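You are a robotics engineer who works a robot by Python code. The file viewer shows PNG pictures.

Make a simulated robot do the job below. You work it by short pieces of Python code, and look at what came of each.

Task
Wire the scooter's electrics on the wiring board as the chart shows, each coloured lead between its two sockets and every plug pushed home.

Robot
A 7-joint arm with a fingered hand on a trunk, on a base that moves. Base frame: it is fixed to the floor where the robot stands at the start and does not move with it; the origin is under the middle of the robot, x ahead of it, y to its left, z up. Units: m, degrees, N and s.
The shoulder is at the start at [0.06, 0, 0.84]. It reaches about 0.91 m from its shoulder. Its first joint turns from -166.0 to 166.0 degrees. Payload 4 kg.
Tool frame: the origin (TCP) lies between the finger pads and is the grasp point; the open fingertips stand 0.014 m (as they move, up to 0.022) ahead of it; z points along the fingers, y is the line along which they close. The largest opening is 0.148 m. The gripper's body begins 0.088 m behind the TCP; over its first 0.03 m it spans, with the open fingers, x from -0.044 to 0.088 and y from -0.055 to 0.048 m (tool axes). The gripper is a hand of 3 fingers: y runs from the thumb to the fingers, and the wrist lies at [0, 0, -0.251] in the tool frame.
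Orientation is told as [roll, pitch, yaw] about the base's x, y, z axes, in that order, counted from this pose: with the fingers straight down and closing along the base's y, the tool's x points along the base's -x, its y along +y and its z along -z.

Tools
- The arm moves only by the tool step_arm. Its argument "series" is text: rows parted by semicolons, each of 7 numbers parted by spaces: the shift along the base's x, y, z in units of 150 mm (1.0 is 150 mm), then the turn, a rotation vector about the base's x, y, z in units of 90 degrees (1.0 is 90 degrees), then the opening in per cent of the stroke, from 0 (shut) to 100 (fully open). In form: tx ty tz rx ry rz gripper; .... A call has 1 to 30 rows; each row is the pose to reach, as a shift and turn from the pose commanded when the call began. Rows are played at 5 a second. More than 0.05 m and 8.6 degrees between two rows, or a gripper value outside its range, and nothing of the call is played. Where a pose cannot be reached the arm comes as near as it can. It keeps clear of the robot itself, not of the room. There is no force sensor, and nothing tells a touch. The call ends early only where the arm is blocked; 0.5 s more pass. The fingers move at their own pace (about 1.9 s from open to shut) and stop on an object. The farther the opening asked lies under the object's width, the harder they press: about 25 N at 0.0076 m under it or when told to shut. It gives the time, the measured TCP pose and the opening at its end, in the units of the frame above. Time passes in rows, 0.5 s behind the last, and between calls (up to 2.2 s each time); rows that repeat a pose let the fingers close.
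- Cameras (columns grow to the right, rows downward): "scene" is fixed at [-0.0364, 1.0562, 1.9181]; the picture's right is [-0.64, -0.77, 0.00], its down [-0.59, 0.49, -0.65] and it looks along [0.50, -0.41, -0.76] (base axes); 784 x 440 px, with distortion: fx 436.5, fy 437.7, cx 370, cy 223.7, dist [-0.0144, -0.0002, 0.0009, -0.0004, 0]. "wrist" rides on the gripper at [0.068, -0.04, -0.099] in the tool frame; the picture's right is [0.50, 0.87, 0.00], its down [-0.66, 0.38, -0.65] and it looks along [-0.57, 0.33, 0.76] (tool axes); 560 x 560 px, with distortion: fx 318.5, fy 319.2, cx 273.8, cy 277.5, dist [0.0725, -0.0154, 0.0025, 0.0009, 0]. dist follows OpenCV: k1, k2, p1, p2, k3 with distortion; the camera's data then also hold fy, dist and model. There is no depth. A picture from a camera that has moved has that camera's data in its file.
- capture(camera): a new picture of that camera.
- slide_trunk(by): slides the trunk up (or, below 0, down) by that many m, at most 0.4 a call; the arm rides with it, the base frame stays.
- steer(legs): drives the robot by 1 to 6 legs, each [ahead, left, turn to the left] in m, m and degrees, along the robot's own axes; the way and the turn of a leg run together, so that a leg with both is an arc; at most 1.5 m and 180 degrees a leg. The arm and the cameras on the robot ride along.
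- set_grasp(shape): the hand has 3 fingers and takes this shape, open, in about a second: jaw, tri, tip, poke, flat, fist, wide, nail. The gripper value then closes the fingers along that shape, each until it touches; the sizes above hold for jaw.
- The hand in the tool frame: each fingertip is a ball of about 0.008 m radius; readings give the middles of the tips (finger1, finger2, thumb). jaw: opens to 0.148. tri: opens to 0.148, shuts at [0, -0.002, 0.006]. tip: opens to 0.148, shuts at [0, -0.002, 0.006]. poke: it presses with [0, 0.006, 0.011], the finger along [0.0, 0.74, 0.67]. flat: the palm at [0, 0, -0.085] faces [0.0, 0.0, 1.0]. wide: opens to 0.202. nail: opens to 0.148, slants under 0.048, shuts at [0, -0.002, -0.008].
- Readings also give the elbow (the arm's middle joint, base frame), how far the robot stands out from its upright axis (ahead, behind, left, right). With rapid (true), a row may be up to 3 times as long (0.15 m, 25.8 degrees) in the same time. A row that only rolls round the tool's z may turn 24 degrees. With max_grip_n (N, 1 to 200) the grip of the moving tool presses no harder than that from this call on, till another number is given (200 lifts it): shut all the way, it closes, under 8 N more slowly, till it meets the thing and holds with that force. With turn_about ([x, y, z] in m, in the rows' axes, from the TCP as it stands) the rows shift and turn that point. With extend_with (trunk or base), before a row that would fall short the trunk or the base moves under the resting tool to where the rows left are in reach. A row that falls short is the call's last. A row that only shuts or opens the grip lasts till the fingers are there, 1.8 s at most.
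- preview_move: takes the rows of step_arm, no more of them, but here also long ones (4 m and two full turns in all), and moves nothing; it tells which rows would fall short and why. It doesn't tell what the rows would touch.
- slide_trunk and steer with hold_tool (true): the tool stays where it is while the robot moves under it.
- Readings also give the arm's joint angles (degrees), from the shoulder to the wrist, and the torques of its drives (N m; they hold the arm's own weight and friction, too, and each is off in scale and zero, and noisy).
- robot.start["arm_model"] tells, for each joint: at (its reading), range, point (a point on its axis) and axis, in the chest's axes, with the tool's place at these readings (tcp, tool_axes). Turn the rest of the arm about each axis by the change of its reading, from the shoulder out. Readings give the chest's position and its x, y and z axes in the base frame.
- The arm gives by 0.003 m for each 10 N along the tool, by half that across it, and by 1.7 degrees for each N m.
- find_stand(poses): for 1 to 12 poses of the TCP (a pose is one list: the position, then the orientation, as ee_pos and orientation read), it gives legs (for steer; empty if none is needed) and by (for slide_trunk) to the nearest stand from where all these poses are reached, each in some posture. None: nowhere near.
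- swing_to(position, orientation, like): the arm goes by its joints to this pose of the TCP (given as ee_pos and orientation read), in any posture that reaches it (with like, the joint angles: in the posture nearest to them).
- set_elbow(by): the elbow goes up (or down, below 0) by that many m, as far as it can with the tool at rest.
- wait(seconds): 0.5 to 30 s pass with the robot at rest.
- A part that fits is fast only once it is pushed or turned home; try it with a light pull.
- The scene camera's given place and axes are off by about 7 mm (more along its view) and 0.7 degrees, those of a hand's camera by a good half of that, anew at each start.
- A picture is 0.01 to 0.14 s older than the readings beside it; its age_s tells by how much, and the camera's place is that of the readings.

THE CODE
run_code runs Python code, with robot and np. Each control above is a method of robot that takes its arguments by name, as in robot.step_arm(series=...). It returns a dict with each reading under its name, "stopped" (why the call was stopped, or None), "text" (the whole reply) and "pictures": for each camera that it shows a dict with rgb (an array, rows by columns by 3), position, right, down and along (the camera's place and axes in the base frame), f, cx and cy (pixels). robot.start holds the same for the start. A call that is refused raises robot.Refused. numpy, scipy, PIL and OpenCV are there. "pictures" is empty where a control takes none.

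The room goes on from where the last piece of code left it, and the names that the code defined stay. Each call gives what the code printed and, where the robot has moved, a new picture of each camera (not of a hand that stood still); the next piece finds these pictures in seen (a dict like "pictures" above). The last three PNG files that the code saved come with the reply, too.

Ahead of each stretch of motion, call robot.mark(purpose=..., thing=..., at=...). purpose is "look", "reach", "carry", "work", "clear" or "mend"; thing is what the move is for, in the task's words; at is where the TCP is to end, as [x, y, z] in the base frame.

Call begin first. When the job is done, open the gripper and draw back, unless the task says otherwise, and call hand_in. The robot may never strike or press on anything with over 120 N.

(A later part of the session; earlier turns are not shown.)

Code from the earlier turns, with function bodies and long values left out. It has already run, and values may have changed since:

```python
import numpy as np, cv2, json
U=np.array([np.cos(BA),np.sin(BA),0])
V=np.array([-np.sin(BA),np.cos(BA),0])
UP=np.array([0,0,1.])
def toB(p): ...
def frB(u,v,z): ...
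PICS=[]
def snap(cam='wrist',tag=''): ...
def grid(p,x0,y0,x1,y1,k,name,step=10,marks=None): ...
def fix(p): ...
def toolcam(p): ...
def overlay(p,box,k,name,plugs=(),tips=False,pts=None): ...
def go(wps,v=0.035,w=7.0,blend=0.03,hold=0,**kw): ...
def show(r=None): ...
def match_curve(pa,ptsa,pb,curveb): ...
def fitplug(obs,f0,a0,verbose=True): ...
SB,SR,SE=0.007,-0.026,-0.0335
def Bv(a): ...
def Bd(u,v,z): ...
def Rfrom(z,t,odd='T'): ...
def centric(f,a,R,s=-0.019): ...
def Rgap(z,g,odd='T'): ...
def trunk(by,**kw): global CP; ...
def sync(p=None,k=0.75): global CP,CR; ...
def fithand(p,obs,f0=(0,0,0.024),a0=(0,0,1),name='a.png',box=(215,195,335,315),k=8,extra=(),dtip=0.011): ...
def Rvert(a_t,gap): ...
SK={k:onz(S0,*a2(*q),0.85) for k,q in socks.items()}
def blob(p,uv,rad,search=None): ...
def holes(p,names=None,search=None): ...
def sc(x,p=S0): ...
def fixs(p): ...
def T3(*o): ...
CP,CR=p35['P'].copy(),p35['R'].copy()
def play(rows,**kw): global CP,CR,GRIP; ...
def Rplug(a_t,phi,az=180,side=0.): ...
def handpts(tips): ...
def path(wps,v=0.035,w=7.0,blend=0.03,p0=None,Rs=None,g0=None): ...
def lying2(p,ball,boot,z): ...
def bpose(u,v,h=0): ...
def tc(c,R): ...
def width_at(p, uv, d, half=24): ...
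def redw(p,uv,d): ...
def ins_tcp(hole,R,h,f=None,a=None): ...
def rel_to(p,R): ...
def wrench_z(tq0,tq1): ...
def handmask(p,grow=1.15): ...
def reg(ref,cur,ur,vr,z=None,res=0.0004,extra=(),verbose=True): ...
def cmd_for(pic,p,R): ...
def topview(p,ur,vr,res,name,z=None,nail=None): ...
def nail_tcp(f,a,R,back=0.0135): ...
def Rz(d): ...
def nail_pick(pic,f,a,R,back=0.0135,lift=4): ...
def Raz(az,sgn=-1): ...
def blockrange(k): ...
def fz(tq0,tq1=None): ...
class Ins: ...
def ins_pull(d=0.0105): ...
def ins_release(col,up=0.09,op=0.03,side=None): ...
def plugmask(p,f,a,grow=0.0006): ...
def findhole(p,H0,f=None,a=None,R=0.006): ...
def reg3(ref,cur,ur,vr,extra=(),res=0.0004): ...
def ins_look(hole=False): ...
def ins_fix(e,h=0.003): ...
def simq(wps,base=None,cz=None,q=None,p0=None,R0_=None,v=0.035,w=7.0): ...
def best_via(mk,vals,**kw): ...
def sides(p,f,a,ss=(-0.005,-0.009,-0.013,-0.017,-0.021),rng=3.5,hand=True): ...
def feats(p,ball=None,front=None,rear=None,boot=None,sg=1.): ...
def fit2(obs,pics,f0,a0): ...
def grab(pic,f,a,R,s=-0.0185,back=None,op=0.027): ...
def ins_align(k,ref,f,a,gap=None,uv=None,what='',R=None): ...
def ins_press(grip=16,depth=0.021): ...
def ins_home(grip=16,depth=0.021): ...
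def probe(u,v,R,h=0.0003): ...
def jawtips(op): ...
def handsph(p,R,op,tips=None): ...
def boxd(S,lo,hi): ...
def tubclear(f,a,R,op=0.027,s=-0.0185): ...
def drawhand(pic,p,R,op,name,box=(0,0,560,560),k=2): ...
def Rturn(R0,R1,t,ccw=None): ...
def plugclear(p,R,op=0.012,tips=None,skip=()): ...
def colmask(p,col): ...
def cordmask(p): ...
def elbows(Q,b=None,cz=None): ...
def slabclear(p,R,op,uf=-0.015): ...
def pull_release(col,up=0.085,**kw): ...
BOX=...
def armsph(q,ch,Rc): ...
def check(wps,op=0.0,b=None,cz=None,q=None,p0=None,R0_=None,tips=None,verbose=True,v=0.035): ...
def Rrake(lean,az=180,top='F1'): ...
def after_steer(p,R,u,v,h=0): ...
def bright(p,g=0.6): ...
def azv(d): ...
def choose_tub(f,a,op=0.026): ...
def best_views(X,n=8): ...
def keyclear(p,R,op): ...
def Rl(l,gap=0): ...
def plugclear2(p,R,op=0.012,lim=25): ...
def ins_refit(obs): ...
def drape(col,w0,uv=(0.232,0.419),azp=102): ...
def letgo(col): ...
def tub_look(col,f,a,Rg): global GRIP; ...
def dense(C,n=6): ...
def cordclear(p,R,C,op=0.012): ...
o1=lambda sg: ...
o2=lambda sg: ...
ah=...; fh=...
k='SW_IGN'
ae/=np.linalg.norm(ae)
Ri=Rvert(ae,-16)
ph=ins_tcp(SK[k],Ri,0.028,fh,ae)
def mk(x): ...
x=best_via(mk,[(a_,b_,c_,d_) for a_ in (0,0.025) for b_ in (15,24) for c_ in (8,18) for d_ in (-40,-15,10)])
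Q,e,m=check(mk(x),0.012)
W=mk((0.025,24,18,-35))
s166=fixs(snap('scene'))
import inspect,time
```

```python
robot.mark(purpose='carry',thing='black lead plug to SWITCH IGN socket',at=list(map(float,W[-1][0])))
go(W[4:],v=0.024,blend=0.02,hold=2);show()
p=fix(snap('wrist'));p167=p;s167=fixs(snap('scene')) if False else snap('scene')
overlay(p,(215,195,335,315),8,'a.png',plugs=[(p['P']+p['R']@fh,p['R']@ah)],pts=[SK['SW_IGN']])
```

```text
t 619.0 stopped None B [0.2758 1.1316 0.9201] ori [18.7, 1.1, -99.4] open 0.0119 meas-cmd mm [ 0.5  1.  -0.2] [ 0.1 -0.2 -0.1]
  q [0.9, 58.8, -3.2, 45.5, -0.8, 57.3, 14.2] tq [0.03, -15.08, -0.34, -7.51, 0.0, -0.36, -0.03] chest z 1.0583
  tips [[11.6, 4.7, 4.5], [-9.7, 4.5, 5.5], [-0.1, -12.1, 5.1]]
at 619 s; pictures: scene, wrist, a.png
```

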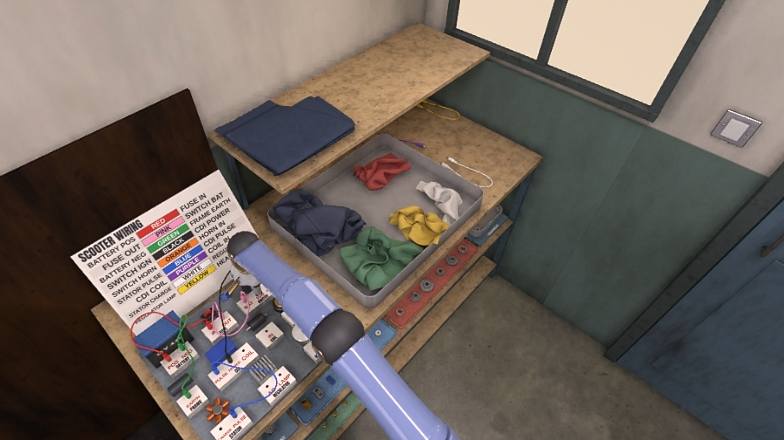

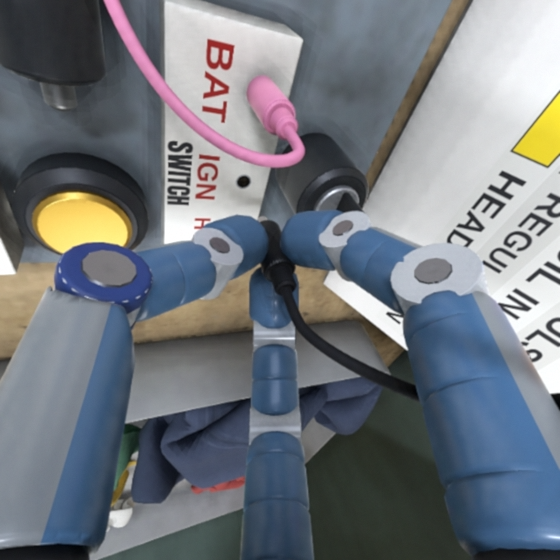

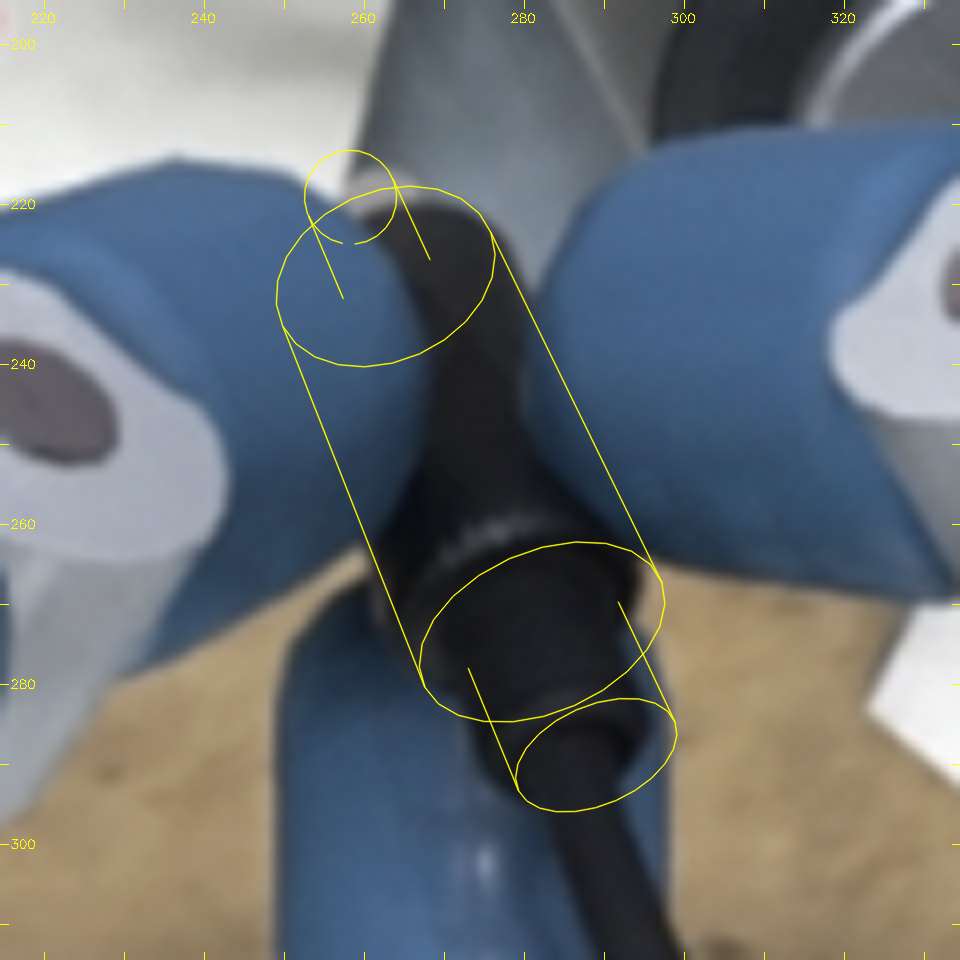

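```python
print(SB,SR,SE)
fh2,ah2=fithand(p,[(SB,262.7,221.3,1.0),(0.,266.5,231.5,1.5),(SR,278.3,271,1.2),(SE,284.3,287.5,1.0),('w',SR,32,1)],fh,ah,dtip=0.012,name=None)
pb=bright(p) 
overlay(toolcam(pb),(235,200,315,305),9,'a.png',[(fh2,ah2)])
```

```text
0.007 -0.026 -0.0335
res [ 0.4  0.  -0.3 -0.6  1.   1.  -0.1 -0.8  0.9  1.1 -0.4 -0.8 -0.4] sd mm [0.5 0.3 0.7] deg [1.  0.7]
f [-0.4 -4.4 22. ] a [-0.043 -0.21   0.977] theta 12.4 tips along [-19.6 -17.6 -15. ] dist [12.4 11.3 11.1]
at 619 s; pictures: a.png
```

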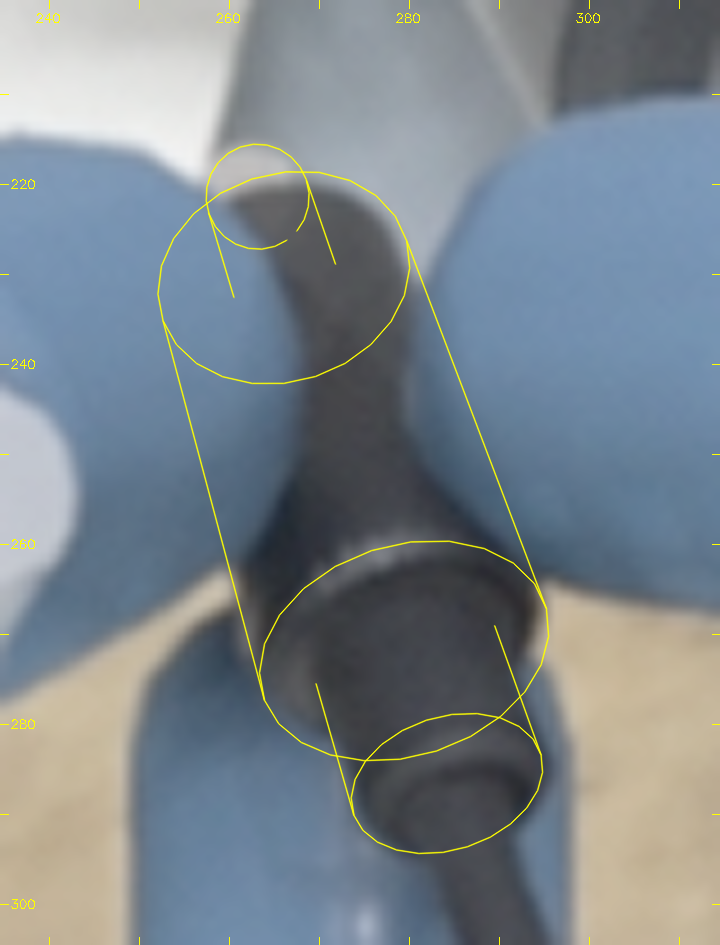

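```python
fh,ah=fh2,ah2
for g in (-30,-22,-16,-8,0,10):
    R=Rvert(ah,g);t=ins_tcp(SK['SW_IGN'],R,-0.0095,fh,ah)
    print(g,keyclear(t,R,0.012),keyclear(t,R,0.026),plugclear2(t,R),plugclear2(t,R,0.026))
```

```text
-30 4 0 {'SW_BAT': (17, 16)} {'SW_BAT': (18, 17)}
-22 6 2 {'SW_BAT': (14, 12)} {'SW_BAT': (14, 13)}
-16 7 4 {'SW_BAT': (12, 9)} {'SW_BAT': (11, 9)}
-8 9 7 {'SW_BAT': (9, 5)} {'SW_BAT': (7, 5)}
0 11 10 {'SW_BAT': (7, 1)} {'SW_BAT': (4, 0)}
10 8 6 {'SW_BAT': (5, -2)} {'SW_BAT': (1, -5)}
at 619 s; pictures: none, as the robot has not moved
```

```python
ins_align('SW_IGN',p,fh,ah,gap=-14,what='black plug into SWITCH IGN')
```

```text
hole corr 0.99
hole [0.2776 1.1309 0.8598] was [0.2766 1.1299 0.8598]
  hole seen [ 0.  -0.5  0. ] corr 0.98
tip-hole mm [-0.5 -0.2  4.7] axis [-0.004  0.001 -1.   ]
t 620.6 stopped None B [0.2761 1.1306 0.8955] ori [11.9, 2.5, -97.2] open 0.0119 meas-cmd mm [-0.5  1.  -0.9] [ 0.1  0.1 -0.3]
  q [3.5, 72.7, -0.7, 20.8, 1.1, 74.4, 10.2] tq [0.27, -15.6, 0.04, -7.09, 0.06, -0.27, 0.03] chest z 1.0583
  tips [[11.6, 4.7, 4.5], [-9.7, 4.5, 5.5], [-0.1, -12.1, 5.1]]
at 621 s; pictures: scene, wrist, a.png
```

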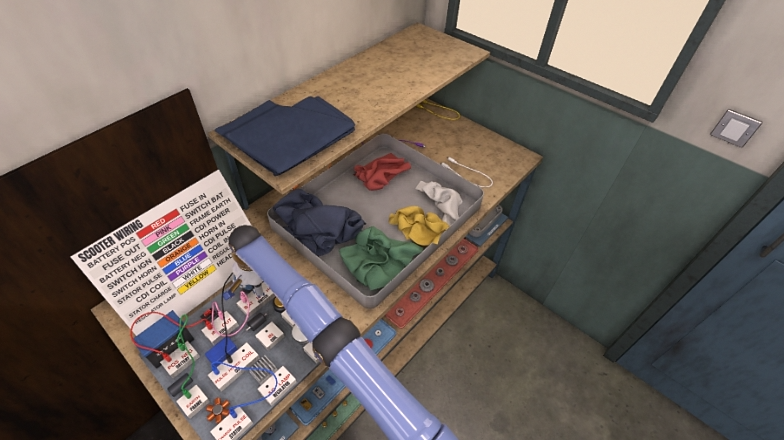

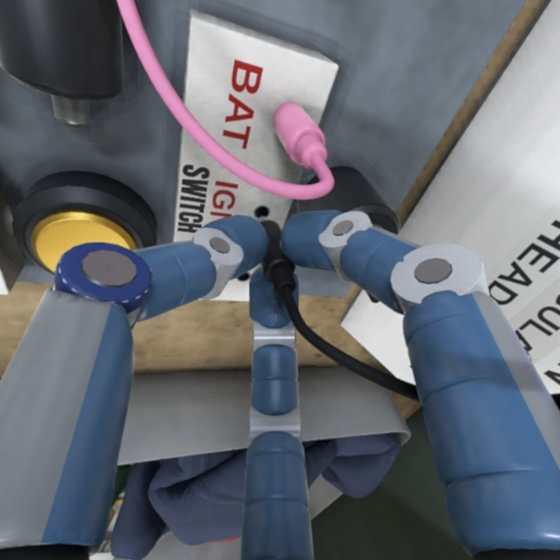

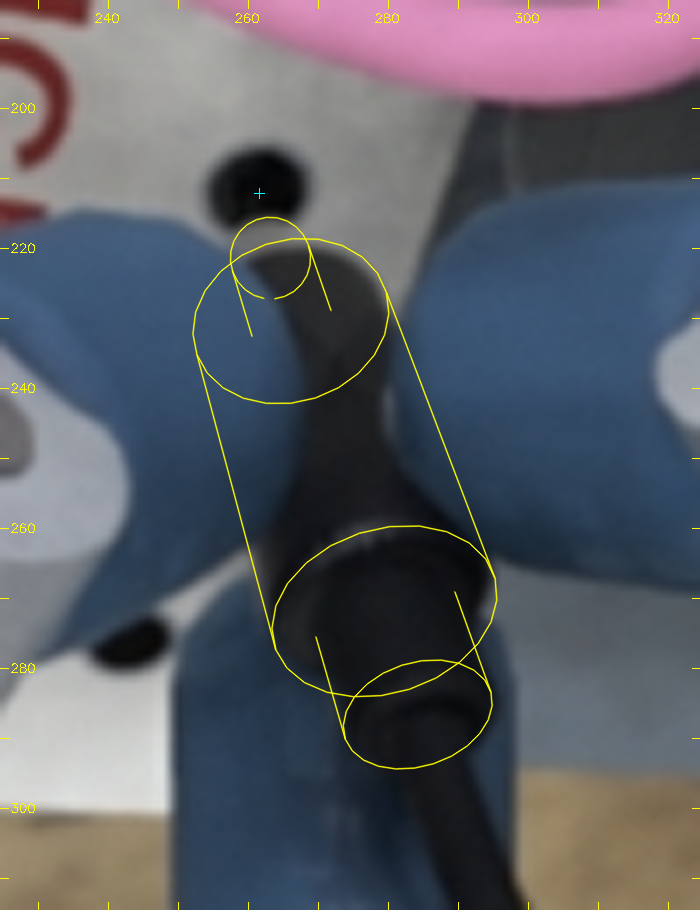

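```python
ok=ins_press()
```

```text
reg [ 0.4 -0.  -0. ] score 0.92 TCP [0.2771 1.1305 0.8889]
tip-hole mm [-0.1  0.1 -2.9] axis [-0.003  0.    -1.   ]
half in, F 1.5 shift [-0.1  0.   0. ]
t 623.2 stopped None B [0.2762 1.1309 0.8782] ori [12.3, 2.6, -97.1] open 0.0123 meas-cmd mm [-0.2  1.1  7.5] [ 0.1 -0.3 -0.2]
  q [3.4, 72.0, -0.7, 25.5, 1.1, 70.1, 10.1] tq [1.14, -8.83, -0.32, -1.73, -0.12, 0.08, -0.02] chest z 1.059
  tips [[9.4, 5.5, 3.3], [-8.6, 5.9, 4.5], [0.0, -10.5, 3.9]]
  reg [ 0.6 -0.3  0.6] score 0.92 TCP [0.2767 1.1304 0.8791]
tip-hole mm [ -0.3   0.  -12.7] axis [ 0.003  0.002 -1.   ]
pressed, F 10.5
at 623 s; pictures: scene, wrist, b.png, a.png
```

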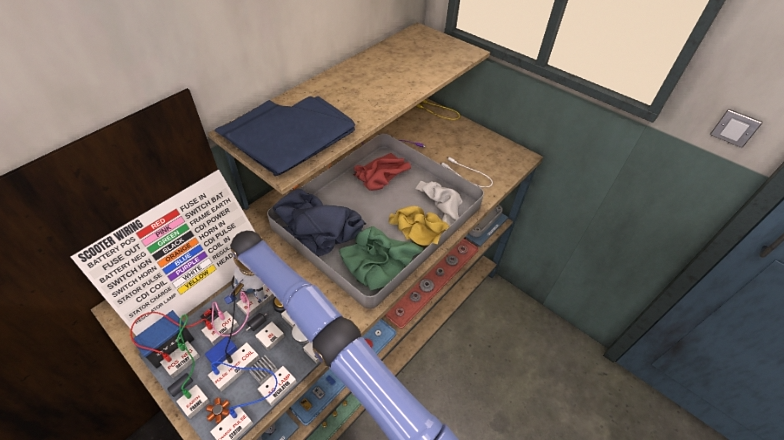

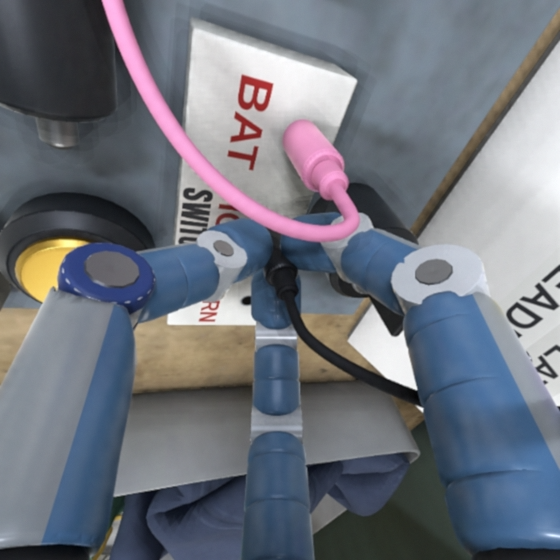

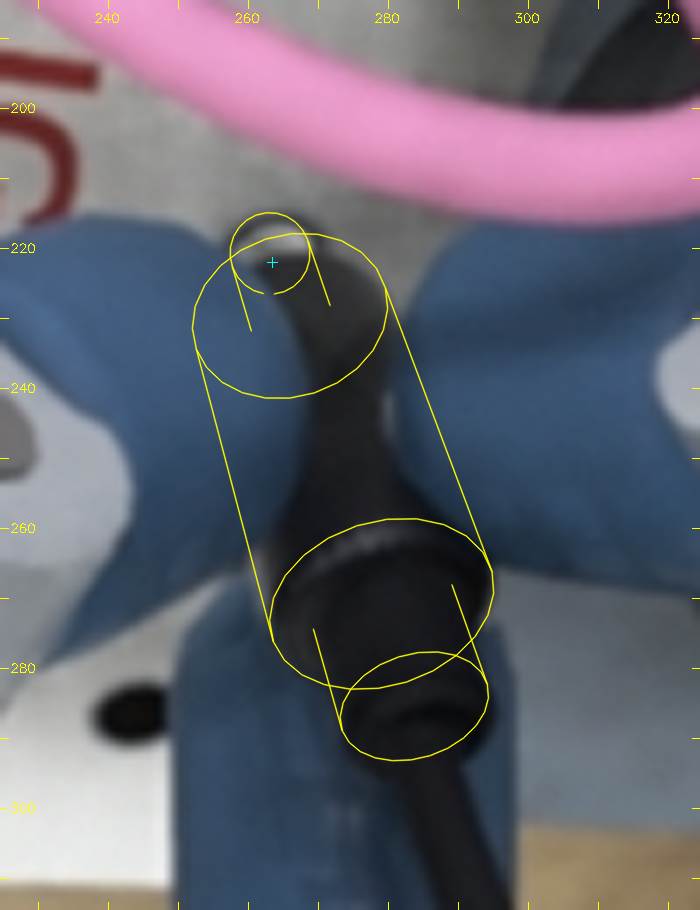

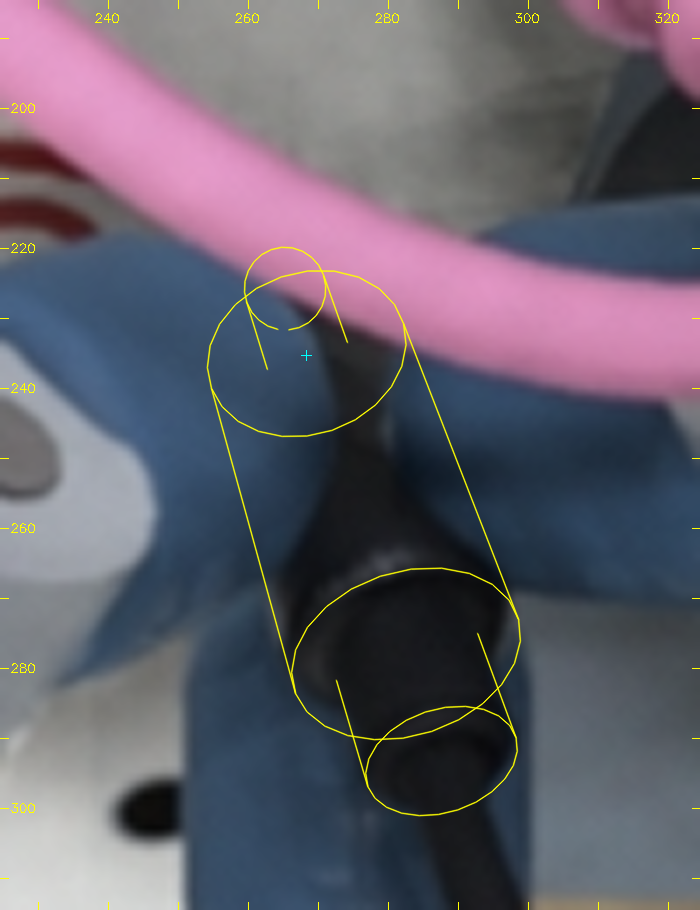

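```python
p=pull_release('black',op=0.026,up=0.10)
```

```text
t 624.2 stopped None B [0.2767 1.1305 0.8801] ori [11.8, 2.4, -97.3] open 0.0123 meas-cmd mm [-0.3  0.7 -1.1] [ 0.   0.2 -0.4]
  q [3.4, 73.9, -0.7, 21.0, 1.1, 73.1, 10.2] tq [0.32, -16.34, 0.28, -8.57, 0.12, -1.82, -0.01] chest z 1.059
  tips [[10.5, 5.1, 5.4], [-9.8, 3.9, 4.0], [0.5, -11.1, 4.2]]
  reg [-0.1  0.4  0.3] score 0.92 TCP [0.2774 1.1306 0.8806]
tip-hole mm [  0.1   0.2 -11.2] axis [-0.006  0.    -1.   ]
pull, F -1.8
rise mm 1.5
t 626.5 stopped None B [0.2554 1.1309 0.9785] ori [12.1, 2.4, -97.3] open 0.0256 meas-cmd mm [-0.4  0.3  0.8] [-0.  -0.1 -0.4]
  q [3.4, 62.1, -0.8, 27.4, 1.1, 78.3, 10.2] tq [0.35, -14.92, 0.31, -7.24, 0.11, -0.19, 0.02] chest z 1.0591
  tips [[17.9, 10.0, 5.3], [-17.9, 9.7, 6.0], [0.8, -20.8, 5.9]]
at 627 s; pictures: scene, wrist, c.png, a.png
```

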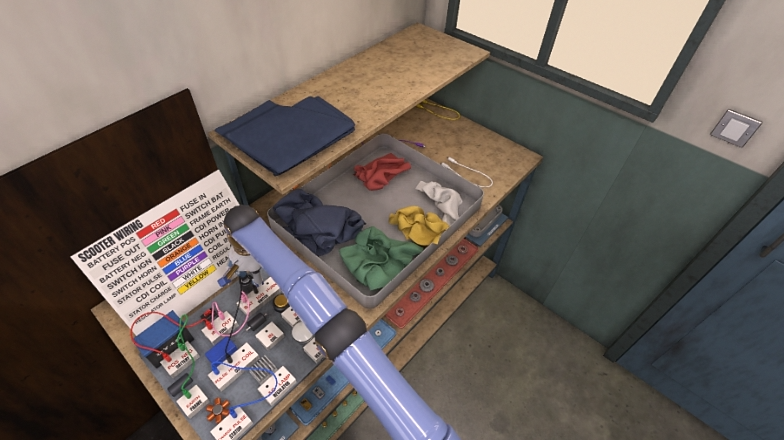

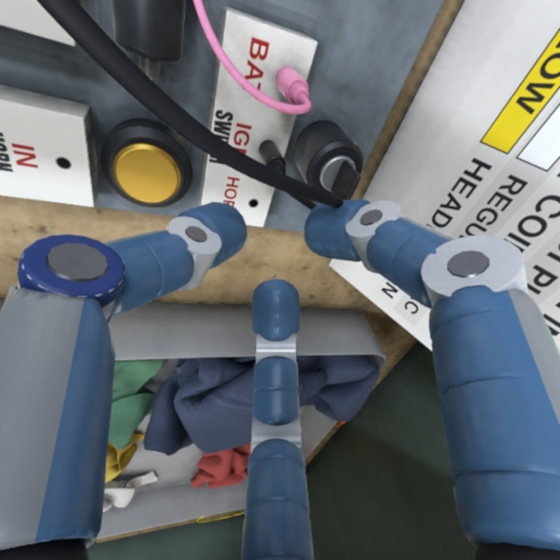

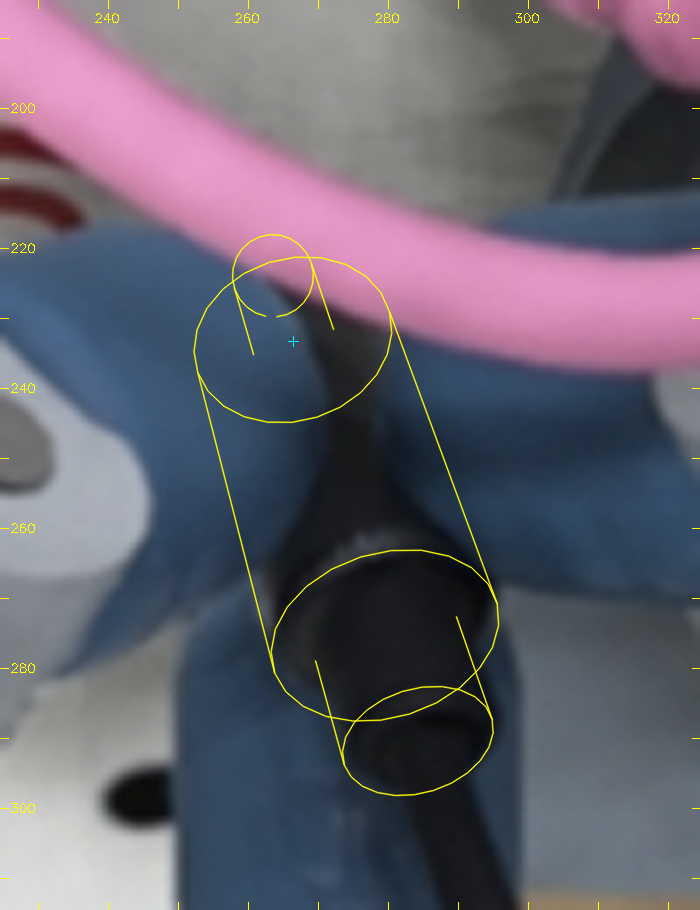

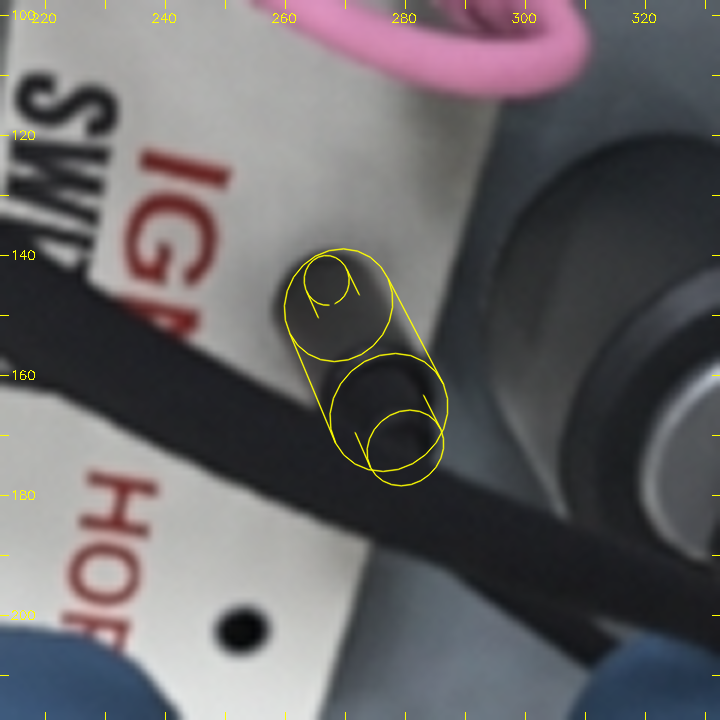

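```python
p168=p;s168=snap('scene')
from PIL import Image
Image.fromarray(bright(p)['rgb'][120:320,240:460]).resize((880,800),Image.BICUBIC).save('a.png')
Image.fromarray(bright(s168,0.8)['rgb'][240:380,170:320]).resize((1050,980),Image.BICUBIC).save('b.png')
```

```text
at 627 s; pictures: a.png, b.png
```

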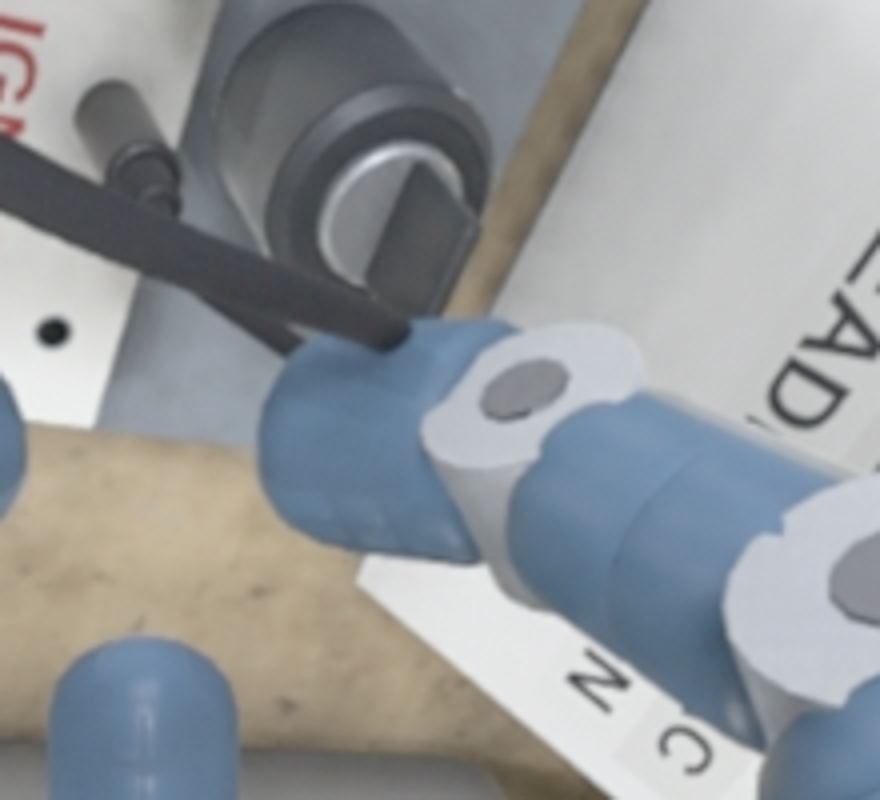

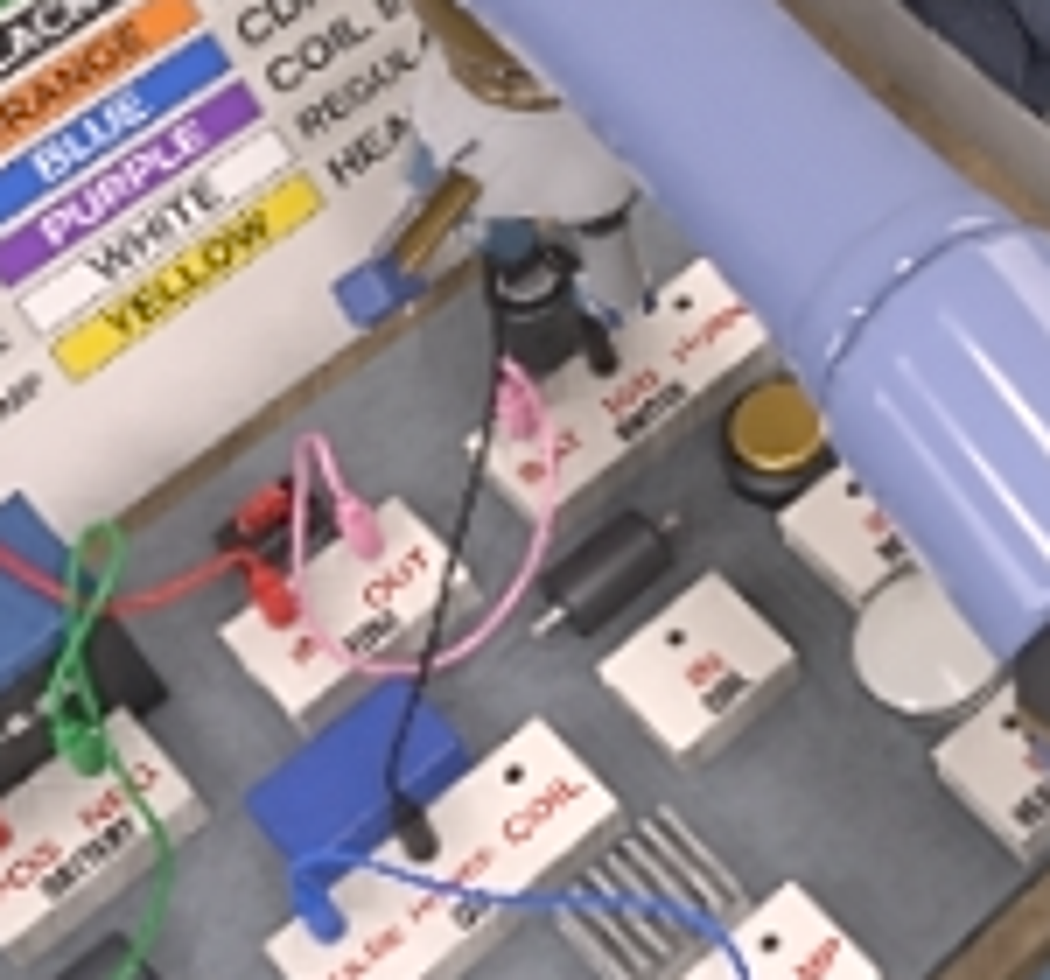

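```python
t=CP+0.028*UP-0.02*V-0.012*U
robot.mark(purpose='clear',thing='black lead',at=list(map(float,t)))
go([(t,None,None)],v=0.025);show()
p=fix(snap('wrist'));p169=p
```

```text
t 627.7 stopped None B [0.2456 1.1088 1.0076] ori [12.0, 2.4, -97.3] open 0.0259 meas-cmd mm [ 2.  -1.5  1.9] [-0.  -0.  -0.4]
  q [5.4, 58.4, -0.6, 29.5, 1.3, 79.9, 8.3] tq [0.08, -14.8, -0.31, -7.43, 0.05, -0.14, 0.04] chest z 1.0591
  tips [[17.9, 10.0, 5.3], [-17.9, 9.7, 6.0], [0.8, -20.8, 5.9]]
at 628 s; pictures: scene, wrist
```

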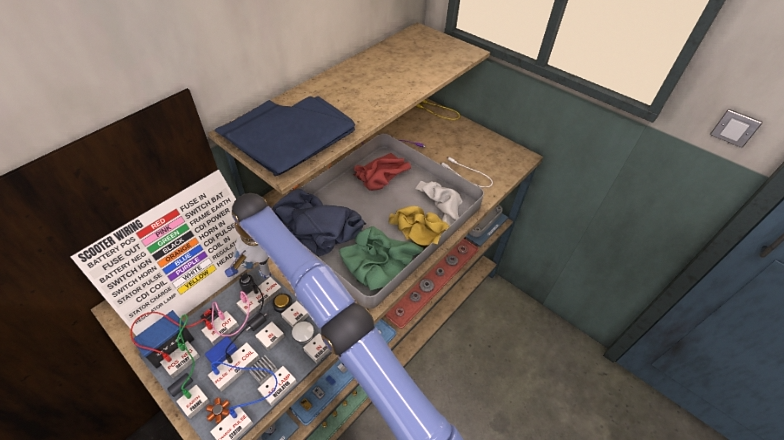

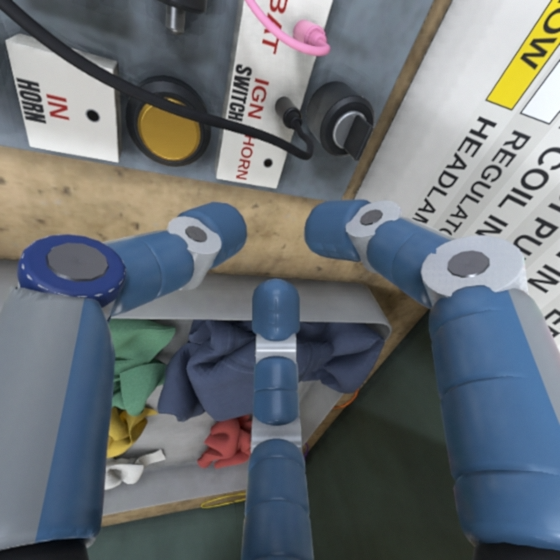

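```python
s169=snap('scene')
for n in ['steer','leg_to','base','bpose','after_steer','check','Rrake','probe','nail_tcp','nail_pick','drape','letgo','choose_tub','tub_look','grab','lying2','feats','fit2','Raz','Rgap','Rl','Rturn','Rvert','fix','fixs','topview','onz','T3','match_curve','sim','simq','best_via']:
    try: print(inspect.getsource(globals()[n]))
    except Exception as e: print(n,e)
```

```text
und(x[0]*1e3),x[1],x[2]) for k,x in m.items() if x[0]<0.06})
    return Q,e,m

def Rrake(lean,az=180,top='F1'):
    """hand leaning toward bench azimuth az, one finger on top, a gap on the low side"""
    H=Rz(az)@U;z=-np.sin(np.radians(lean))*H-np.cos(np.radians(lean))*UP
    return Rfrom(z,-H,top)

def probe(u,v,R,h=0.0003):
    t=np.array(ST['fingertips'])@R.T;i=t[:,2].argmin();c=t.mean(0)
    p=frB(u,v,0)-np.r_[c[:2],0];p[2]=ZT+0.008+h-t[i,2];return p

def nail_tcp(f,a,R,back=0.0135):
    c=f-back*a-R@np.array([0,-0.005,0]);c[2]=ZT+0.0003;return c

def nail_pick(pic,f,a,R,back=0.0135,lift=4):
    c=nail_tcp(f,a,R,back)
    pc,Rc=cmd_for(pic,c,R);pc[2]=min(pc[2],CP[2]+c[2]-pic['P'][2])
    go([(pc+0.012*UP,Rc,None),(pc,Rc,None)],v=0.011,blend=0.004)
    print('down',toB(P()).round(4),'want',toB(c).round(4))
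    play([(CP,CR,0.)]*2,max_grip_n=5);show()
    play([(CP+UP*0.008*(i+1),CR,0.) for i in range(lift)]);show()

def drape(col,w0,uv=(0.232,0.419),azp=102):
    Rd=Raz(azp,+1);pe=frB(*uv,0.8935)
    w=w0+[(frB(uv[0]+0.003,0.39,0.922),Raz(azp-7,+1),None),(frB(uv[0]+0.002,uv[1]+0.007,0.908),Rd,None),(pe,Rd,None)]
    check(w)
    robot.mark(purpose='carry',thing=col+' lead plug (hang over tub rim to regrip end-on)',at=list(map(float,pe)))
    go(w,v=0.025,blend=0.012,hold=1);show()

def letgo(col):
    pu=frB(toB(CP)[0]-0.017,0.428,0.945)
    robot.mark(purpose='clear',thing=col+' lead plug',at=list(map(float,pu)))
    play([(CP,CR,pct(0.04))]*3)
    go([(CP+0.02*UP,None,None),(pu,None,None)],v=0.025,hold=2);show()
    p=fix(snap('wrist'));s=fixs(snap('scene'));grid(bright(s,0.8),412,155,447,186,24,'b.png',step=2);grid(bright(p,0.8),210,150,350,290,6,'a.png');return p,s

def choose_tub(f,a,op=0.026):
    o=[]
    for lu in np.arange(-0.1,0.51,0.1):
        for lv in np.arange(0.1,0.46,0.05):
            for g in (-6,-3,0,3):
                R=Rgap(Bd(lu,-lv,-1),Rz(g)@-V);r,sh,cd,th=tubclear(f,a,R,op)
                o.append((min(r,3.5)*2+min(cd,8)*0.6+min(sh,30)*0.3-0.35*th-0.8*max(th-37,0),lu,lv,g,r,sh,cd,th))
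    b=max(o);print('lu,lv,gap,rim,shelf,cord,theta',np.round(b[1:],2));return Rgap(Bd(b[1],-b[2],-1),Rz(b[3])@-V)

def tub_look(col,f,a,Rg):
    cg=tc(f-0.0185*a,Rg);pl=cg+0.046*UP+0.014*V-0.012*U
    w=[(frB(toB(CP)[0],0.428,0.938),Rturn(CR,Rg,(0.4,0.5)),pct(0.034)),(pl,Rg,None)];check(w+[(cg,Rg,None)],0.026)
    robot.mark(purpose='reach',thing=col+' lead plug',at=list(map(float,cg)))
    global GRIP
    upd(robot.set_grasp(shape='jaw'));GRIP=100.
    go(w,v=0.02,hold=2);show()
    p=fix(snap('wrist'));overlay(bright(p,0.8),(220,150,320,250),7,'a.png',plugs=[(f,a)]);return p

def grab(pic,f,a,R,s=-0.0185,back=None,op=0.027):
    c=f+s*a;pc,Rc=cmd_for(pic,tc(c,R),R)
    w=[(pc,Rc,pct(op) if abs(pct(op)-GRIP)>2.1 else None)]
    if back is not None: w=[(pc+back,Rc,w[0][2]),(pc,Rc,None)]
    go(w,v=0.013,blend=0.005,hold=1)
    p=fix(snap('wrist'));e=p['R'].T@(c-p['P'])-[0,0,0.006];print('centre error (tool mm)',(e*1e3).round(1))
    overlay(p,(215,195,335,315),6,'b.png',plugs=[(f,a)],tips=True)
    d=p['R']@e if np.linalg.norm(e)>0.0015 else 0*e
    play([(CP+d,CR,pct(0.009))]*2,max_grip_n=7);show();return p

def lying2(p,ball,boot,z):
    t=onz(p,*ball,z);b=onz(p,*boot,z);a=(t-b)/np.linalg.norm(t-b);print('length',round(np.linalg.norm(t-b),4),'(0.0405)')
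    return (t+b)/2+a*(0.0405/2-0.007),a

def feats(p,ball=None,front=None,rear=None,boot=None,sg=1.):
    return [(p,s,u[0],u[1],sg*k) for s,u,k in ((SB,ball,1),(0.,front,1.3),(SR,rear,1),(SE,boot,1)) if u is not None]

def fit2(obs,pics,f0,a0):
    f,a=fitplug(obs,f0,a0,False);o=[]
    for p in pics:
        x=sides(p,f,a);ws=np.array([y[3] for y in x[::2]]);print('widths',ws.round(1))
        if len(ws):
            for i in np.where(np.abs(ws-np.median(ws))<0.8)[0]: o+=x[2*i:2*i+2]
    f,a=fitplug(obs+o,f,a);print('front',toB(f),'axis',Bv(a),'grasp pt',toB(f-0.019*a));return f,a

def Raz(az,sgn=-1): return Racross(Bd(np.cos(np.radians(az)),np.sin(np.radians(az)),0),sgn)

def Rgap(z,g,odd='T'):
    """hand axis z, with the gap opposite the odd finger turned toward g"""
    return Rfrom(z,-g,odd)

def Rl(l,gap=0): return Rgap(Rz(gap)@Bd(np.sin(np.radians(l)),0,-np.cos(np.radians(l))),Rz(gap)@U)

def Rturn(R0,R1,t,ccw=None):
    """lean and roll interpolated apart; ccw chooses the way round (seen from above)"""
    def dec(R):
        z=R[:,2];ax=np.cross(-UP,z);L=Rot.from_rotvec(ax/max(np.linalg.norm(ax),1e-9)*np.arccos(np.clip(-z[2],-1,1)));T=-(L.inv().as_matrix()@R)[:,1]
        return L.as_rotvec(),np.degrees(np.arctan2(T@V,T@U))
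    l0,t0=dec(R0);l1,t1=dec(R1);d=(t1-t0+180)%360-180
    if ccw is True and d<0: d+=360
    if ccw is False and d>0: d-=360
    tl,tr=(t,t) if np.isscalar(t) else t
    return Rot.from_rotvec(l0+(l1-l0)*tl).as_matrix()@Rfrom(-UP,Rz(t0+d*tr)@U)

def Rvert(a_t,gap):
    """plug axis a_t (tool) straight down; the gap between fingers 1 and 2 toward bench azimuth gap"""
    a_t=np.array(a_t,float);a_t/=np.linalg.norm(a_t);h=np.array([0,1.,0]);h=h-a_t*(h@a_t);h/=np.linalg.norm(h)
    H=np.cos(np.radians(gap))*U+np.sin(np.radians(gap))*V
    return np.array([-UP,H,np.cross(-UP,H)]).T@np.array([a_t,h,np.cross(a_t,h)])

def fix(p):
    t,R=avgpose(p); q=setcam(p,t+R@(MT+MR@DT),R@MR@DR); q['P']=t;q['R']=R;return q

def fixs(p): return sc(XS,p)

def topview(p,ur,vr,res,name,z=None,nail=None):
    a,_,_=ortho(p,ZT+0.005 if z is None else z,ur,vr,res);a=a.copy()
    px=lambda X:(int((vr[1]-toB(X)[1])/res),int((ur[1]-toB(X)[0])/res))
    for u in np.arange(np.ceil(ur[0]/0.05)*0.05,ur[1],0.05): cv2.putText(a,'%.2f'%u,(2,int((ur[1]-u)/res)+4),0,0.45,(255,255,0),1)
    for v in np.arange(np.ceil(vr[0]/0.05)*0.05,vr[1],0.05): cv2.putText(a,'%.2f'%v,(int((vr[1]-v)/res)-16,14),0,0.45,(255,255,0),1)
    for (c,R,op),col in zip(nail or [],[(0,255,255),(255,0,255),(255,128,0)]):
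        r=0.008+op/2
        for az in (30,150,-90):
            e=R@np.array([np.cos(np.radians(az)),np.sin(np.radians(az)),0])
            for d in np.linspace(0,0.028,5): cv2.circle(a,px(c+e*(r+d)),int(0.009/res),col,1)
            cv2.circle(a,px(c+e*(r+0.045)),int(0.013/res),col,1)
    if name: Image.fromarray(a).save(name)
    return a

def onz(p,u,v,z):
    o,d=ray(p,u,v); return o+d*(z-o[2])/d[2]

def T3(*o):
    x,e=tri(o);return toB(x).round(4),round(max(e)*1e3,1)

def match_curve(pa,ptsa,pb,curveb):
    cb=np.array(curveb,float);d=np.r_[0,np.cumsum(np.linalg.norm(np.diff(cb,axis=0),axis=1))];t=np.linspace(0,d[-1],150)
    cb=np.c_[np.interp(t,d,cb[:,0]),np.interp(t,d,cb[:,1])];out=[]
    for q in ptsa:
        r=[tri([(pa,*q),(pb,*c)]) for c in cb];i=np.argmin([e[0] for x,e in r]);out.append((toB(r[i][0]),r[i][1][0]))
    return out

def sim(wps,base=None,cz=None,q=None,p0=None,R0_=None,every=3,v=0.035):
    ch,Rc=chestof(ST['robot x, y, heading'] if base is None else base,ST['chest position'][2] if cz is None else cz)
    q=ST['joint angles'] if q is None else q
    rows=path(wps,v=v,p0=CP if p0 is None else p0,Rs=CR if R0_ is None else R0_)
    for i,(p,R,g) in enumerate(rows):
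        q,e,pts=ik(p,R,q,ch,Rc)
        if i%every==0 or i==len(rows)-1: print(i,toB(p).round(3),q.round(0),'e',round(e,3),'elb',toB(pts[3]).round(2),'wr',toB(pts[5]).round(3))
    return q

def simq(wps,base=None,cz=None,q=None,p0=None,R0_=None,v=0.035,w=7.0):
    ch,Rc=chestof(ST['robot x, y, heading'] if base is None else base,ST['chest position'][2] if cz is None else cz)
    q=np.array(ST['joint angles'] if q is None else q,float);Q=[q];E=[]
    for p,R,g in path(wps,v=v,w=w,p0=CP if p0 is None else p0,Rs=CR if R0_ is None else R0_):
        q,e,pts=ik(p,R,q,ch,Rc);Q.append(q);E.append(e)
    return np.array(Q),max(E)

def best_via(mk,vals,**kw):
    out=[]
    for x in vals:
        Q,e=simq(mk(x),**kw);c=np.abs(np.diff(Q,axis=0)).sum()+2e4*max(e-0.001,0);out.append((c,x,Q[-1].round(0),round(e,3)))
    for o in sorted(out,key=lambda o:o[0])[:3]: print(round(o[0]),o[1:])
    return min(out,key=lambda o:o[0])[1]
at 628 s; pictures: none, as the robot has not moved
```

```python
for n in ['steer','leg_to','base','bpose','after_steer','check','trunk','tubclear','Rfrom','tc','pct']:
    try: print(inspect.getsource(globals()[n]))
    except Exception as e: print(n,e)
print(BOX)
print([ (i,q['cam'],np.round(toB(q['P']),3).tolist()) for i,q in enumerate(PICS)][-70:])
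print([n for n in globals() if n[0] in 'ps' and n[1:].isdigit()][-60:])
```

```text
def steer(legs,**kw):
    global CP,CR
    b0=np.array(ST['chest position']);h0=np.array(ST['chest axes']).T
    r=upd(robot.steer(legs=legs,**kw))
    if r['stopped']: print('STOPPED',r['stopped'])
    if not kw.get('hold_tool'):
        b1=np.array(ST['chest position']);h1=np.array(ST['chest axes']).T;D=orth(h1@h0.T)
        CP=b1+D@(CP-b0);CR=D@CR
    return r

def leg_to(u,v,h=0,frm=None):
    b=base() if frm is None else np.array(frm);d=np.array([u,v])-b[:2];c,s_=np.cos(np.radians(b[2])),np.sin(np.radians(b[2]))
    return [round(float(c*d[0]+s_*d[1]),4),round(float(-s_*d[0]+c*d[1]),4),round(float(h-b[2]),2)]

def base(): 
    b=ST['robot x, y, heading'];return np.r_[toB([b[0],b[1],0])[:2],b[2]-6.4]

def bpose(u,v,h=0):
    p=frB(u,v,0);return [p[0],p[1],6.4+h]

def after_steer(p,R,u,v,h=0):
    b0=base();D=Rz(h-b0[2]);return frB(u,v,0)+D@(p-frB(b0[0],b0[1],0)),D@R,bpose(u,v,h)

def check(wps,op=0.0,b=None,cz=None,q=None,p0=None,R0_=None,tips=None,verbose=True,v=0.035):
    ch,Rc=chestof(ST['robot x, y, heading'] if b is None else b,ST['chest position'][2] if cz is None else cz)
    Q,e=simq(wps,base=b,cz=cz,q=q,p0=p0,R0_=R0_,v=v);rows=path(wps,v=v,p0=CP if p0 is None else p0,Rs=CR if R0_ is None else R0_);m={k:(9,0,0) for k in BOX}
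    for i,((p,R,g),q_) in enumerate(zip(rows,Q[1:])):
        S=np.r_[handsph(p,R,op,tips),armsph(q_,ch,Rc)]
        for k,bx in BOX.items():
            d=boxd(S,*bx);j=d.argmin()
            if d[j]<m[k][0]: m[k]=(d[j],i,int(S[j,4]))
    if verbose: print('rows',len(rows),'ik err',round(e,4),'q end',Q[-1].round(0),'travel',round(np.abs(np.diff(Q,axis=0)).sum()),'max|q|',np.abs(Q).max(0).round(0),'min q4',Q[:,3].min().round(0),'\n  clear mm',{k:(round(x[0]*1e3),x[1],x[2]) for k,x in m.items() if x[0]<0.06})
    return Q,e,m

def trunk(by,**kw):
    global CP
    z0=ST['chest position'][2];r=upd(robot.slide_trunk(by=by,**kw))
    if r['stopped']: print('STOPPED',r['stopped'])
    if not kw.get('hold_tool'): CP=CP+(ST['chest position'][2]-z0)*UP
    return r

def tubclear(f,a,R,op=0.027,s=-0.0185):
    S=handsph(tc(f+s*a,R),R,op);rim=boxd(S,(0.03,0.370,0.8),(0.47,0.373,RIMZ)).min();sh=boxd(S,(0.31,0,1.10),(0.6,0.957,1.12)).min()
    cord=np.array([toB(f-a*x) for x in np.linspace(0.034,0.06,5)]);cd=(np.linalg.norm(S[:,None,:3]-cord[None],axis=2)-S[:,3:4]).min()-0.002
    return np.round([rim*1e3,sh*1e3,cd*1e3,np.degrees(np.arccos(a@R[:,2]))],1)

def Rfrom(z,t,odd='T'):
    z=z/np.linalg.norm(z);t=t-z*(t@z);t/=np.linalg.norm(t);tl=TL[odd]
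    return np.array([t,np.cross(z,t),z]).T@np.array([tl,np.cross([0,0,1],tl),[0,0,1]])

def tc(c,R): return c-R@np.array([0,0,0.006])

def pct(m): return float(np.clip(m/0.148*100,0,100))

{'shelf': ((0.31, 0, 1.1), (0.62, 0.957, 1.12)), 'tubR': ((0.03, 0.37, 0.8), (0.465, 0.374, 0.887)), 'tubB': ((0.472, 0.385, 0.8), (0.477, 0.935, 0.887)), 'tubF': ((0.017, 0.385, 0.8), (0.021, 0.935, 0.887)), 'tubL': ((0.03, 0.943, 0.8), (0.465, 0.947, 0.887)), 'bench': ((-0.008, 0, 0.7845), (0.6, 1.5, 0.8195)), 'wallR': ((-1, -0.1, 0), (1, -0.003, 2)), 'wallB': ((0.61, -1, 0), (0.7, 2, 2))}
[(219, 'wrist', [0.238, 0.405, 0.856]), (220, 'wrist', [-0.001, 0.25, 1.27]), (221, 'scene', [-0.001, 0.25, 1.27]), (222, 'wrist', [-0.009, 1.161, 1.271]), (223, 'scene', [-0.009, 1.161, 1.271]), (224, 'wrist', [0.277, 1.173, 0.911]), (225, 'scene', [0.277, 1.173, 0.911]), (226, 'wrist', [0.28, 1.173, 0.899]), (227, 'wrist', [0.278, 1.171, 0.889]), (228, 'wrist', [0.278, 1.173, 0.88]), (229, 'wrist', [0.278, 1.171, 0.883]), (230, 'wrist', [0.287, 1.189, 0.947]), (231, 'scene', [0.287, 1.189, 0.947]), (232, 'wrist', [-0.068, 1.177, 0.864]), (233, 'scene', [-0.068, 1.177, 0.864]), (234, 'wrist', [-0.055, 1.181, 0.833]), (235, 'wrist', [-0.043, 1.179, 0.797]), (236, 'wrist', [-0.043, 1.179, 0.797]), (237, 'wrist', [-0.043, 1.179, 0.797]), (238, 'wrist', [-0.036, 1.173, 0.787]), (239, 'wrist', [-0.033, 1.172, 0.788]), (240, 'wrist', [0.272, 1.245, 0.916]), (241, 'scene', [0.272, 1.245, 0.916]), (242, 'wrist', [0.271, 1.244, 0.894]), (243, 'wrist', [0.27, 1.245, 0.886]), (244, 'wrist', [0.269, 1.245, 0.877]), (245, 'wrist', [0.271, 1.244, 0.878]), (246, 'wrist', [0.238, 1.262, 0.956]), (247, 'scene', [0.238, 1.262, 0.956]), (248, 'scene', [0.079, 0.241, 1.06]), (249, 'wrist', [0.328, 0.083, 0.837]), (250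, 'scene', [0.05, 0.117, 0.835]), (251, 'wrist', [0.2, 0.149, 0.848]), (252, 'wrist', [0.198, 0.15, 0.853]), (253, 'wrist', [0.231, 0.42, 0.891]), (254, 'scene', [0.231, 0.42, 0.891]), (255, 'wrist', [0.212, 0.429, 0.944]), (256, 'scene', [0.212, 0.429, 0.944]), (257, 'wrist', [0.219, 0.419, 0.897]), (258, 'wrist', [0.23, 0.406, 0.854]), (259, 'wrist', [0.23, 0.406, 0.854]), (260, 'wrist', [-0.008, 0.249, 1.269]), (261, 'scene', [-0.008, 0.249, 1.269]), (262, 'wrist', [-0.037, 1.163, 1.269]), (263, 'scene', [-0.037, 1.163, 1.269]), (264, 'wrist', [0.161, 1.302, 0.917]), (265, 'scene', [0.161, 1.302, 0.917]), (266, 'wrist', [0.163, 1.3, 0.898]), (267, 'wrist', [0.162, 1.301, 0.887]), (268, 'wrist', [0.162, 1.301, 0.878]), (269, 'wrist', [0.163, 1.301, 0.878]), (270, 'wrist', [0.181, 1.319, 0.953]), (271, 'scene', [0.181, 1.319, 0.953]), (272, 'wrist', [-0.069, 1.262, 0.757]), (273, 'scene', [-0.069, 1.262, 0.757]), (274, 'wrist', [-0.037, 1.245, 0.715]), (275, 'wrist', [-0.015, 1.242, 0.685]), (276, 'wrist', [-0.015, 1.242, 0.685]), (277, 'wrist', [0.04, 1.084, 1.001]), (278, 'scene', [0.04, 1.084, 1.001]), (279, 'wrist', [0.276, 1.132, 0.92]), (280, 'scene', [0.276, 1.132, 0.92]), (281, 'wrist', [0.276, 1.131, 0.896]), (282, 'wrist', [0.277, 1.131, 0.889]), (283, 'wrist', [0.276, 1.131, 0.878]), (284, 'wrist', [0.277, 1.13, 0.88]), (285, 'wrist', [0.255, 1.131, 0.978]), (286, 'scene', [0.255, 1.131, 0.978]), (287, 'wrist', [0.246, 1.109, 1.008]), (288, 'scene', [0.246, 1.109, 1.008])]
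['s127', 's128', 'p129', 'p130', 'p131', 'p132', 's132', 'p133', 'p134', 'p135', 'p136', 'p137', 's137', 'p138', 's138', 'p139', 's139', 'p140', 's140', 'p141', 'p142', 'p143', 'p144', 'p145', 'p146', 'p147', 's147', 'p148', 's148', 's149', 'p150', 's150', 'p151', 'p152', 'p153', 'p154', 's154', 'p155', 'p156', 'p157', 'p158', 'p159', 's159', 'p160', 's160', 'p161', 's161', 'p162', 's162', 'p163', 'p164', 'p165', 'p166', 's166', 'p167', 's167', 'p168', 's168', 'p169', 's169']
at 628 s; pictures: none, as the robot has not moved
```

```python
ims=[PICS[i]['rgb'] for i in (249,251,253,255,257,260)]
Image.fromarray(np.vstack([np.hstack(ims[:3]),np.hstack(ims[3:])])).save('a.png')
s=fixs(s169)
Image.fromarray(bright(s,0.8)['rgb'][85:200,370:510]).resize((1120,920),Image.BICUBIC).save('b.png')
```

```text
at 628 s; pictures: a.png, b.png
```

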